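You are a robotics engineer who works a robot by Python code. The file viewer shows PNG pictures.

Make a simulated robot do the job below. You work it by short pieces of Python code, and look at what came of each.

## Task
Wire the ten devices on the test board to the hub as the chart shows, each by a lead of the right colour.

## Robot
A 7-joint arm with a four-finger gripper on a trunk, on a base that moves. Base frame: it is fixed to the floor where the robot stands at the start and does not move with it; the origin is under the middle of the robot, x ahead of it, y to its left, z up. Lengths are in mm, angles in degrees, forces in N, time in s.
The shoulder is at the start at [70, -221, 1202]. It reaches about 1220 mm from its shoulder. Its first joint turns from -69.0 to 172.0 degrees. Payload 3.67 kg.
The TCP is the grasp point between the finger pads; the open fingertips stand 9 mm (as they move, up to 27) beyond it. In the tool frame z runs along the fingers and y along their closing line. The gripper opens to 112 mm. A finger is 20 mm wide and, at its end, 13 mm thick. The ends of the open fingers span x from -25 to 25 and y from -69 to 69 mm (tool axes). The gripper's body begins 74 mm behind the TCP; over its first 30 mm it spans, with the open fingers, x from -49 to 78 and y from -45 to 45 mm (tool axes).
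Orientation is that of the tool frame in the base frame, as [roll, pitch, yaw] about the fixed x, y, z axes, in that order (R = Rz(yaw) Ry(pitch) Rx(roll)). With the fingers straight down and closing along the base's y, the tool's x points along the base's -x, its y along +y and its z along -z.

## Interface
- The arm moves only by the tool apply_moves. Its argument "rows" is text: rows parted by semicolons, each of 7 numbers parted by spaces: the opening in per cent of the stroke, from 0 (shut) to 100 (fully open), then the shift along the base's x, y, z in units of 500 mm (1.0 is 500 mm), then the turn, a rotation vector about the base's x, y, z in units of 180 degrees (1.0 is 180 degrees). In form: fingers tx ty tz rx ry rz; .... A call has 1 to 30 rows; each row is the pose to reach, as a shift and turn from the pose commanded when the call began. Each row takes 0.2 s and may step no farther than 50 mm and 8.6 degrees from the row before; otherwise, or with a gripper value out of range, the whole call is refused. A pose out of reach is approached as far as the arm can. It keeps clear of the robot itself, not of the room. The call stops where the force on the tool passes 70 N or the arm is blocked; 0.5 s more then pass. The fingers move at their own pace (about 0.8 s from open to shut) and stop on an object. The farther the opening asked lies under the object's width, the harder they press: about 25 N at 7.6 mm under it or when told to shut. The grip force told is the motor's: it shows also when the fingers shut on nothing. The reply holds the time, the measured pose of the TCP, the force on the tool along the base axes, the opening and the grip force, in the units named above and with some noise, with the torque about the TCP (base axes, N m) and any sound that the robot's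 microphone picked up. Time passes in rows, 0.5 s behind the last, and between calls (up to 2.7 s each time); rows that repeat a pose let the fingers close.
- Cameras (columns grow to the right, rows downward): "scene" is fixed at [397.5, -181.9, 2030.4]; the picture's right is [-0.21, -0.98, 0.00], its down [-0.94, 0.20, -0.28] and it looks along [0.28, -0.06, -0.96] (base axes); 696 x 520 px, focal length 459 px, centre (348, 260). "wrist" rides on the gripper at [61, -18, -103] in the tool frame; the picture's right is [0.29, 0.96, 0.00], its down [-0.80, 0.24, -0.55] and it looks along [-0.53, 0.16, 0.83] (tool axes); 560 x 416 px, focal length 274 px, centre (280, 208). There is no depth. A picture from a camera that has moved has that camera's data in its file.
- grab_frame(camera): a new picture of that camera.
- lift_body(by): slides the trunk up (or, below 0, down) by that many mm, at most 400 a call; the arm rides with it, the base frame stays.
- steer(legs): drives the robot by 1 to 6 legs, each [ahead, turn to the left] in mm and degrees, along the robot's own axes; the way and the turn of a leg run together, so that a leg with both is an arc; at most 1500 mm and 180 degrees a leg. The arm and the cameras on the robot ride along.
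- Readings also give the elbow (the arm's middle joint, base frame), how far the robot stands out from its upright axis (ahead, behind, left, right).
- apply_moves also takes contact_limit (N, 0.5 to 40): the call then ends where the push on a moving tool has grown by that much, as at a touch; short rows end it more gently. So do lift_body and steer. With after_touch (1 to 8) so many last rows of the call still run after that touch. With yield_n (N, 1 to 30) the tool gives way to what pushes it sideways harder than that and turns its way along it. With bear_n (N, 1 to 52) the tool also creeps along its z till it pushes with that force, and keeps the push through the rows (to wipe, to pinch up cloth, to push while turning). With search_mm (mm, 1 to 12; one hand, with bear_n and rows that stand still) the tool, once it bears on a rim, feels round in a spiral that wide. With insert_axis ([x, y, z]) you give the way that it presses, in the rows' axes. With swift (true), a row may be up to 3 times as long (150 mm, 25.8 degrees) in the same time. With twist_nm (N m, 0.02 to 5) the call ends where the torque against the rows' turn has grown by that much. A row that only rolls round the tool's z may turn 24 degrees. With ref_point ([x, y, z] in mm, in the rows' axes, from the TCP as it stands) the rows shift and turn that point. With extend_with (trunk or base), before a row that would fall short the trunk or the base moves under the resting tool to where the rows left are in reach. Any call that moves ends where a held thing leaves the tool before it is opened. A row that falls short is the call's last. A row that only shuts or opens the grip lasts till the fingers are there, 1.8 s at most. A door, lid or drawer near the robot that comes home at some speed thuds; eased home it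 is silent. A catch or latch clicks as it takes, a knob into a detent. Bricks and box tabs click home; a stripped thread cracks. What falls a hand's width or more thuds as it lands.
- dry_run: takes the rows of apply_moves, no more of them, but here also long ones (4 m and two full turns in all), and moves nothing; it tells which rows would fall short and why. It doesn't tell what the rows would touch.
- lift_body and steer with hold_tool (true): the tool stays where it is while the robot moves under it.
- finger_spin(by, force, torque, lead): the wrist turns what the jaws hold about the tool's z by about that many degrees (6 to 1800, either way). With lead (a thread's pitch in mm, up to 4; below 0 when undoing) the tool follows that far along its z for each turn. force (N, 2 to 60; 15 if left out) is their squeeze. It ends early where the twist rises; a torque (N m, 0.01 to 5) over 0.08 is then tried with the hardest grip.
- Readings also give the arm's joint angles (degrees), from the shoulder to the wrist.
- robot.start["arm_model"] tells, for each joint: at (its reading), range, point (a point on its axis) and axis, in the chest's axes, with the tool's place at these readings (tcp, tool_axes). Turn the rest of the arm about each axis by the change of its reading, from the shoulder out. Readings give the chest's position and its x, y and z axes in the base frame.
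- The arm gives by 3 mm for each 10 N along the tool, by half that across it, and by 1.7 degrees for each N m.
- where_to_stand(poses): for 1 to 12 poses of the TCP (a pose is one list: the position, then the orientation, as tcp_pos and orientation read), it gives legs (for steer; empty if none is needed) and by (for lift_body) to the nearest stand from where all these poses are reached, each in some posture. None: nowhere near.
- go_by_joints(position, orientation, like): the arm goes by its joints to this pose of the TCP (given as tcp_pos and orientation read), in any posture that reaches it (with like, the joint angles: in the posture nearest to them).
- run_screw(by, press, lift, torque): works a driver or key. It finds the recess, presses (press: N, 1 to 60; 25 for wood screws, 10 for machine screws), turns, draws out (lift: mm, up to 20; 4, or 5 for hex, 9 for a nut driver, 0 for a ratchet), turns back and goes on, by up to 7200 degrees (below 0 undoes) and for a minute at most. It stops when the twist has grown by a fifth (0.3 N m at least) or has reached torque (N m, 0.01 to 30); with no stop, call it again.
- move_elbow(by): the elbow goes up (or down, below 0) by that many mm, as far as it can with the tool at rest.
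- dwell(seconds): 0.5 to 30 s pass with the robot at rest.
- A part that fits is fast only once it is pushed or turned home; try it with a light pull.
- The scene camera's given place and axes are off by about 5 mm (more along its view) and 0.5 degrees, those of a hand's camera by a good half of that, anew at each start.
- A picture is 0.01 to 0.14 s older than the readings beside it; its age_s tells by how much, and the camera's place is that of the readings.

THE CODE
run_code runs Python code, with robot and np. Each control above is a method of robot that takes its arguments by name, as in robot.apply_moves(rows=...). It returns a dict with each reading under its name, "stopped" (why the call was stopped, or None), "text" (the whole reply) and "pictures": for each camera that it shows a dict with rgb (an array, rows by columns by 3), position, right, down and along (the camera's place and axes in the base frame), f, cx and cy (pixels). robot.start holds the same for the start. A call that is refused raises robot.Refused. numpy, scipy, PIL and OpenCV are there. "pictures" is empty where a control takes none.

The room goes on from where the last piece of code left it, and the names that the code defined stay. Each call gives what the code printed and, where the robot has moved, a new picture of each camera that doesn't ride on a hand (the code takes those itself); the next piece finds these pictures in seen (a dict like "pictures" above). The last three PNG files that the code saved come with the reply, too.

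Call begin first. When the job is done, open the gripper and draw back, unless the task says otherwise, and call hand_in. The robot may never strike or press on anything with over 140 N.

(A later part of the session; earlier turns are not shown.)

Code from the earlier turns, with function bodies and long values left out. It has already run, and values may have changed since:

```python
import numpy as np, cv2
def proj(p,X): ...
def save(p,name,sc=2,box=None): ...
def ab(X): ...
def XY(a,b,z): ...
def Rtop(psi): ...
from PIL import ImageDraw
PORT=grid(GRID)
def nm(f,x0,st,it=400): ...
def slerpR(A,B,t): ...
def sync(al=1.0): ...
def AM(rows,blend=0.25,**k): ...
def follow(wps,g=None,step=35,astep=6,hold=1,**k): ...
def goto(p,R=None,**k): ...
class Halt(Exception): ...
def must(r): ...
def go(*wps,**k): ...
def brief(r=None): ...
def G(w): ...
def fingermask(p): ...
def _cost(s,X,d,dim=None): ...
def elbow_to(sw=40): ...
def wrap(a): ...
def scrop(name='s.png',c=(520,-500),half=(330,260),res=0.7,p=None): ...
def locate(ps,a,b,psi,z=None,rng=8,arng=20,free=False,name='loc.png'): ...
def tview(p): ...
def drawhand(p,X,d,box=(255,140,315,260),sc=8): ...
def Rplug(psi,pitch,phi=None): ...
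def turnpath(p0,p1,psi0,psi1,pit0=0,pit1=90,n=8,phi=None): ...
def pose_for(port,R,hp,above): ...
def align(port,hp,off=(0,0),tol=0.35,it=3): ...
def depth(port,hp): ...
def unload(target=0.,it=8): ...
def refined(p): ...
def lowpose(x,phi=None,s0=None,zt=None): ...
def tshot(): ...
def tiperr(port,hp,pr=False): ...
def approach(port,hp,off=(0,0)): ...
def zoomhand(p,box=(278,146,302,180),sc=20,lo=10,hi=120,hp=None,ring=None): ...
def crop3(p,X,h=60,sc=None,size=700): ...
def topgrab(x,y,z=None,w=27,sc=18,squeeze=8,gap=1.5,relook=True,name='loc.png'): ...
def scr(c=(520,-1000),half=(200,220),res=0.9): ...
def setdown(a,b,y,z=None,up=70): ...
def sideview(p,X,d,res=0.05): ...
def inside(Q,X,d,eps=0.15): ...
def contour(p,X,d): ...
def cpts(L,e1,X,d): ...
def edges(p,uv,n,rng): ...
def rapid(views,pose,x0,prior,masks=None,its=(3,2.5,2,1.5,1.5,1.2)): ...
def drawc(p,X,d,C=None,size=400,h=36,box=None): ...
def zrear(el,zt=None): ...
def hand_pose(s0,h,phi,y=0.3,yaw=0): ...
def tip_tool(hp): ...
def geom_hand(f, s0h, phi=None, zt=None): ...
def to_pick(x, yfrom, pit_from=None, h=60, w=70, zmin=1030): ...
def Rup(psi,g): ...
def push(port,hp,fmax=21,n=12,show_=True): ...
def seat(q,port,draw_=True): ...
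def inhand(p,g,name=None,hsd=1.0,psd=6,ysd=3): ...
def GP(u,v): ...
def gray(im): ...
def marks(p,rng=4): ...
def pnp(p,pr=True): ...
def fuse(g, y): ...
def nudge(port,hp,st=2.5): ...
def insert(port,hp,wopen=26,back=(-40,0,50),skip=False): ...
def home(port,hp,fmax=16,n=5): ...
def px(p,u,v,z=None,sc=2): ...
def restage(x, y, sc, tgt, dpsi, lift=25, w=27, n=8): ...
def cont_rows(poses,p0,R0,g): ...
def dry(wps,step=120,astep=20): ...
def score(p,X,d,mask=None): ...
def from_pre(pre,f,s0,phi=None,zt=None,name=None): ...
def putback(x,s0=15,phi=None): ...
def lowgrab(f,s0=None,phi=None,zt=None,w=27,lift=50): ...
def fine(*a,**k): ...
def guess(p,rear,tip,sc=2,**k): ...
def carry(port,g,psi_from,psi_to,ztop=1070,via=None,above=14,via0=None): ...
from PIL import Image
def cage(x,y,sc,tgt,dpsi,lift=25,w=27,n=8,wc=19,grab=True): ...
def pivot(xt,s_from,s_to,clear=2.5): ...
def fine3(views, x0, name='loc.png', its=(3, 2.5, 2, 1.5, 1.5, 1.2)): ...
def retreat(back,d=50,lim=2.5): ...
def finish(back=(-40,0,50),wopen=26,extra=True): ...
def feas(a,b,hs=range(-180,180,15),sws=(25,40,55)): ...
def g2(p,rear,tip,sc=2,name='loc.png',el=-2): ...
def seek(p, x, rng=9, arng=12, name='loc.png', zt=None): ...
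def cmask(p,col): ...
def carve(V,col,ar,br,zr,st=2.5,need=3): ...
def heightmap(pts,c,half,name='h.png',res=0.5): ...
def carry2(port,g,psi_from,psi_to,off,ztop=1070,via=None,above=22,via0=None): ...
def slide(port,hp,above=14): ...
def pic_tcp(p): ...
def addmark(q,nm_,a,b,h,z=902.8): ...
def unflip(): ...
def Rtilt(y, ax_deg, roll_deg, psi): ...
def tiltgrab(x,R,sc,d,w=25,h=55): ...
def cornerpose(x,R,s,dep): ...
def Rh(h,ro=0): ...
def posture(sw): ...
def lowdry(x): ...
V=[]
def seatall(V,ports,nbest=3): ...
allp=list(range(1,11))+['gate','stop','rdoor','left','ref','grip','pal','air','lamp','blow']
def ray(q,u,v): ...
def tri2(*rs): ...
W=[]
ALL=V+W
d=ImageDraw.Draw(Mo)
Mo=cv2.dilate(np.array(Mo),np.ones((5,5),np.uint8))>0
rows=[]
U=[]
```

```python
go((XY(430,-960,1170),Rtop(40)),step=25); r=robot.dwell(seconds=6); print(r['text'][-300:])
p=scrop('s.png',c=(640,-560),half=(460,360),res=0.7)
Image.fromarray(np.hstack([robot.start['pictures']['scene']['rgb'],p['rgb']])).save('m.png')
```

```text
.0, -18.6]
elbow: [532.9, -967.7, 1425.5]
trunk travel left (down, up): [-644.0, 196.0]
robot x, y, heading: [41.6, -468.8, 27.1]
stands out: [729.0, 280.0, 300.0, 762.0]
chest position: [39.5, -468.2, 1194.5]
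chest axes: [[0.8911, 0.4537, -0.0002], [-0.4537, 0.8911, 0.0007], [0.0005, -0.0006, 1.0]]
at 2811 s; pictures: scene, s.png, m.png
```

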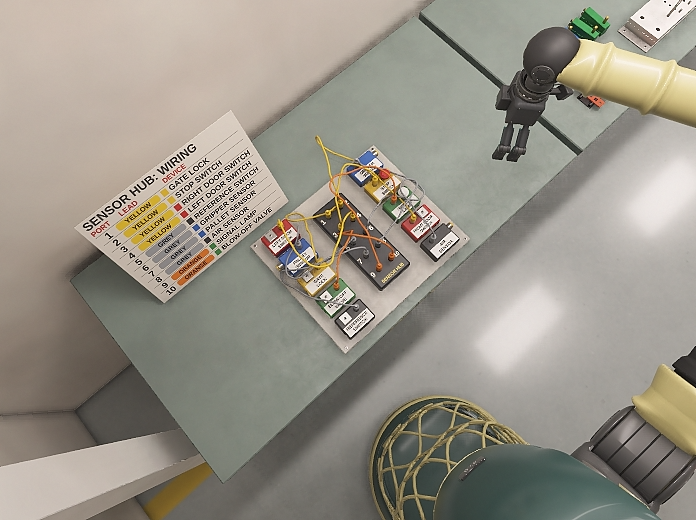

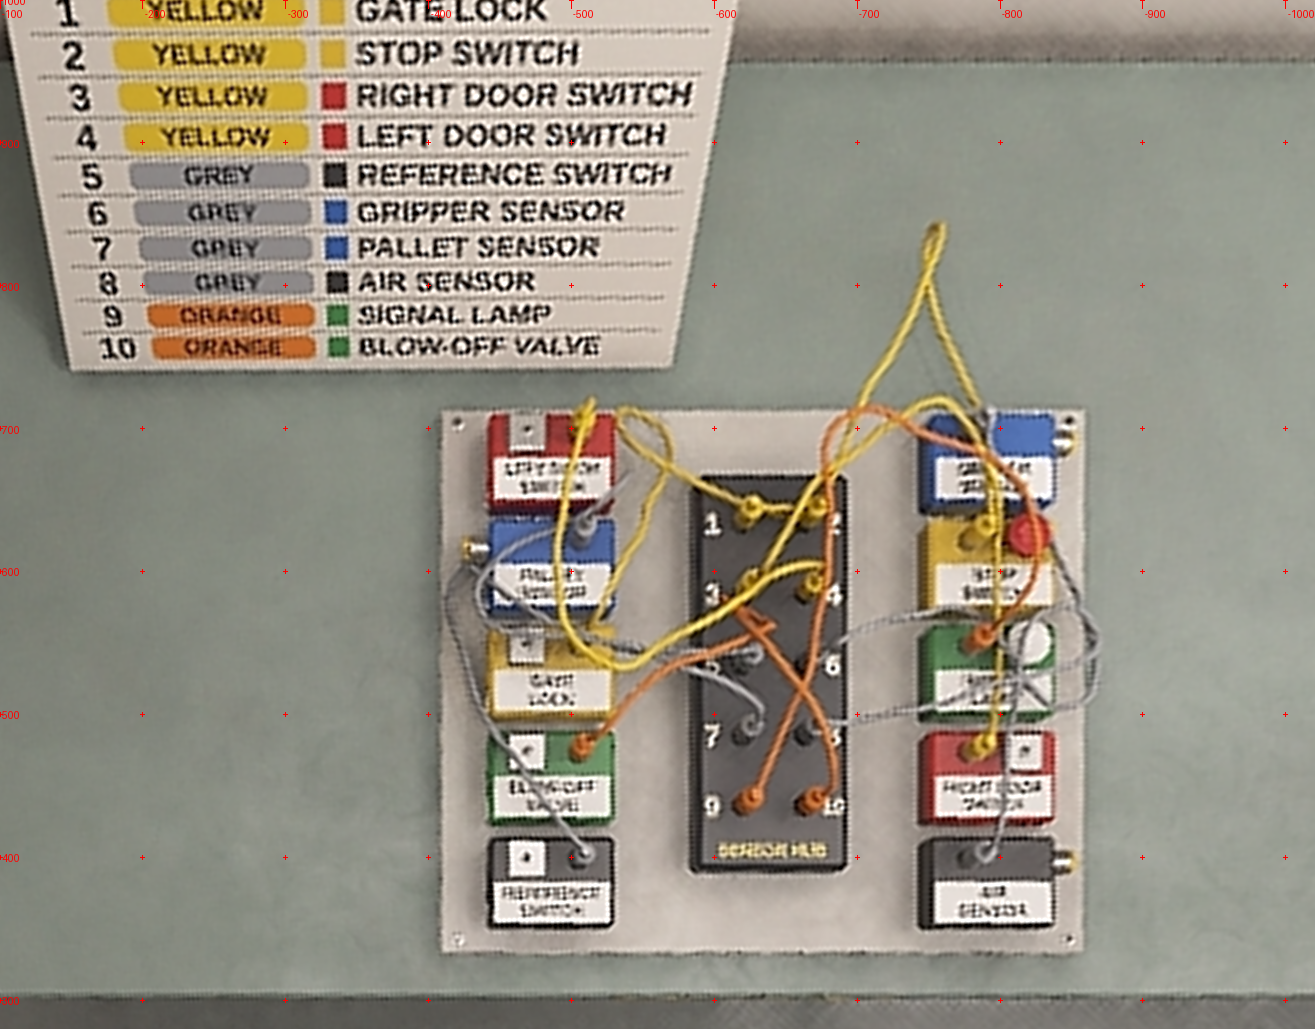

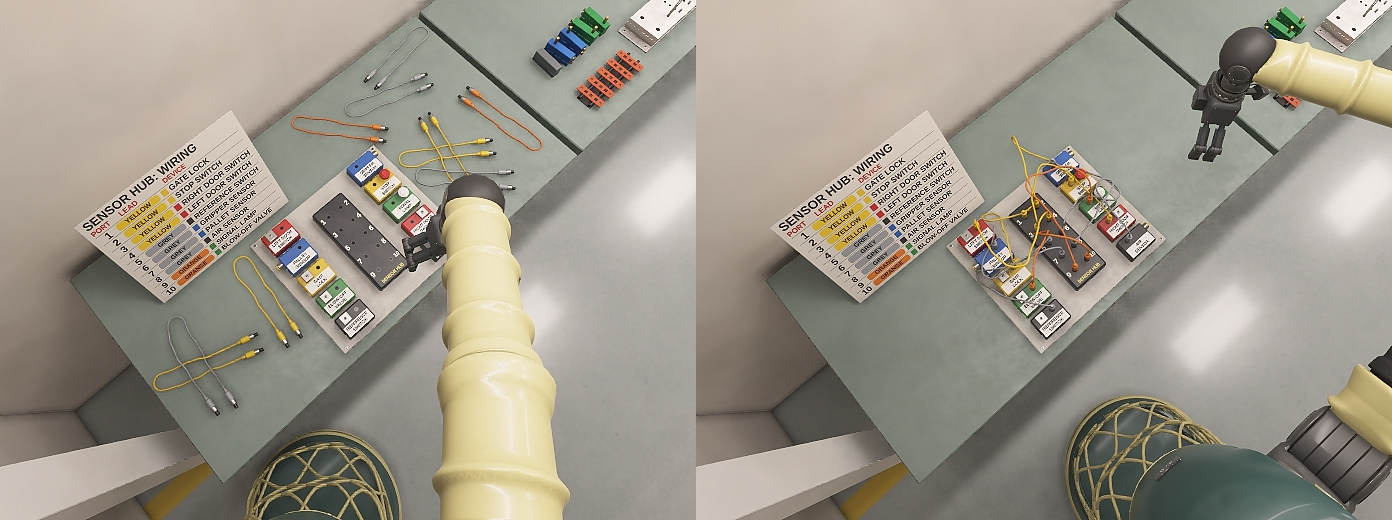

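Request:
hand_in()

```text
Handed in.
```

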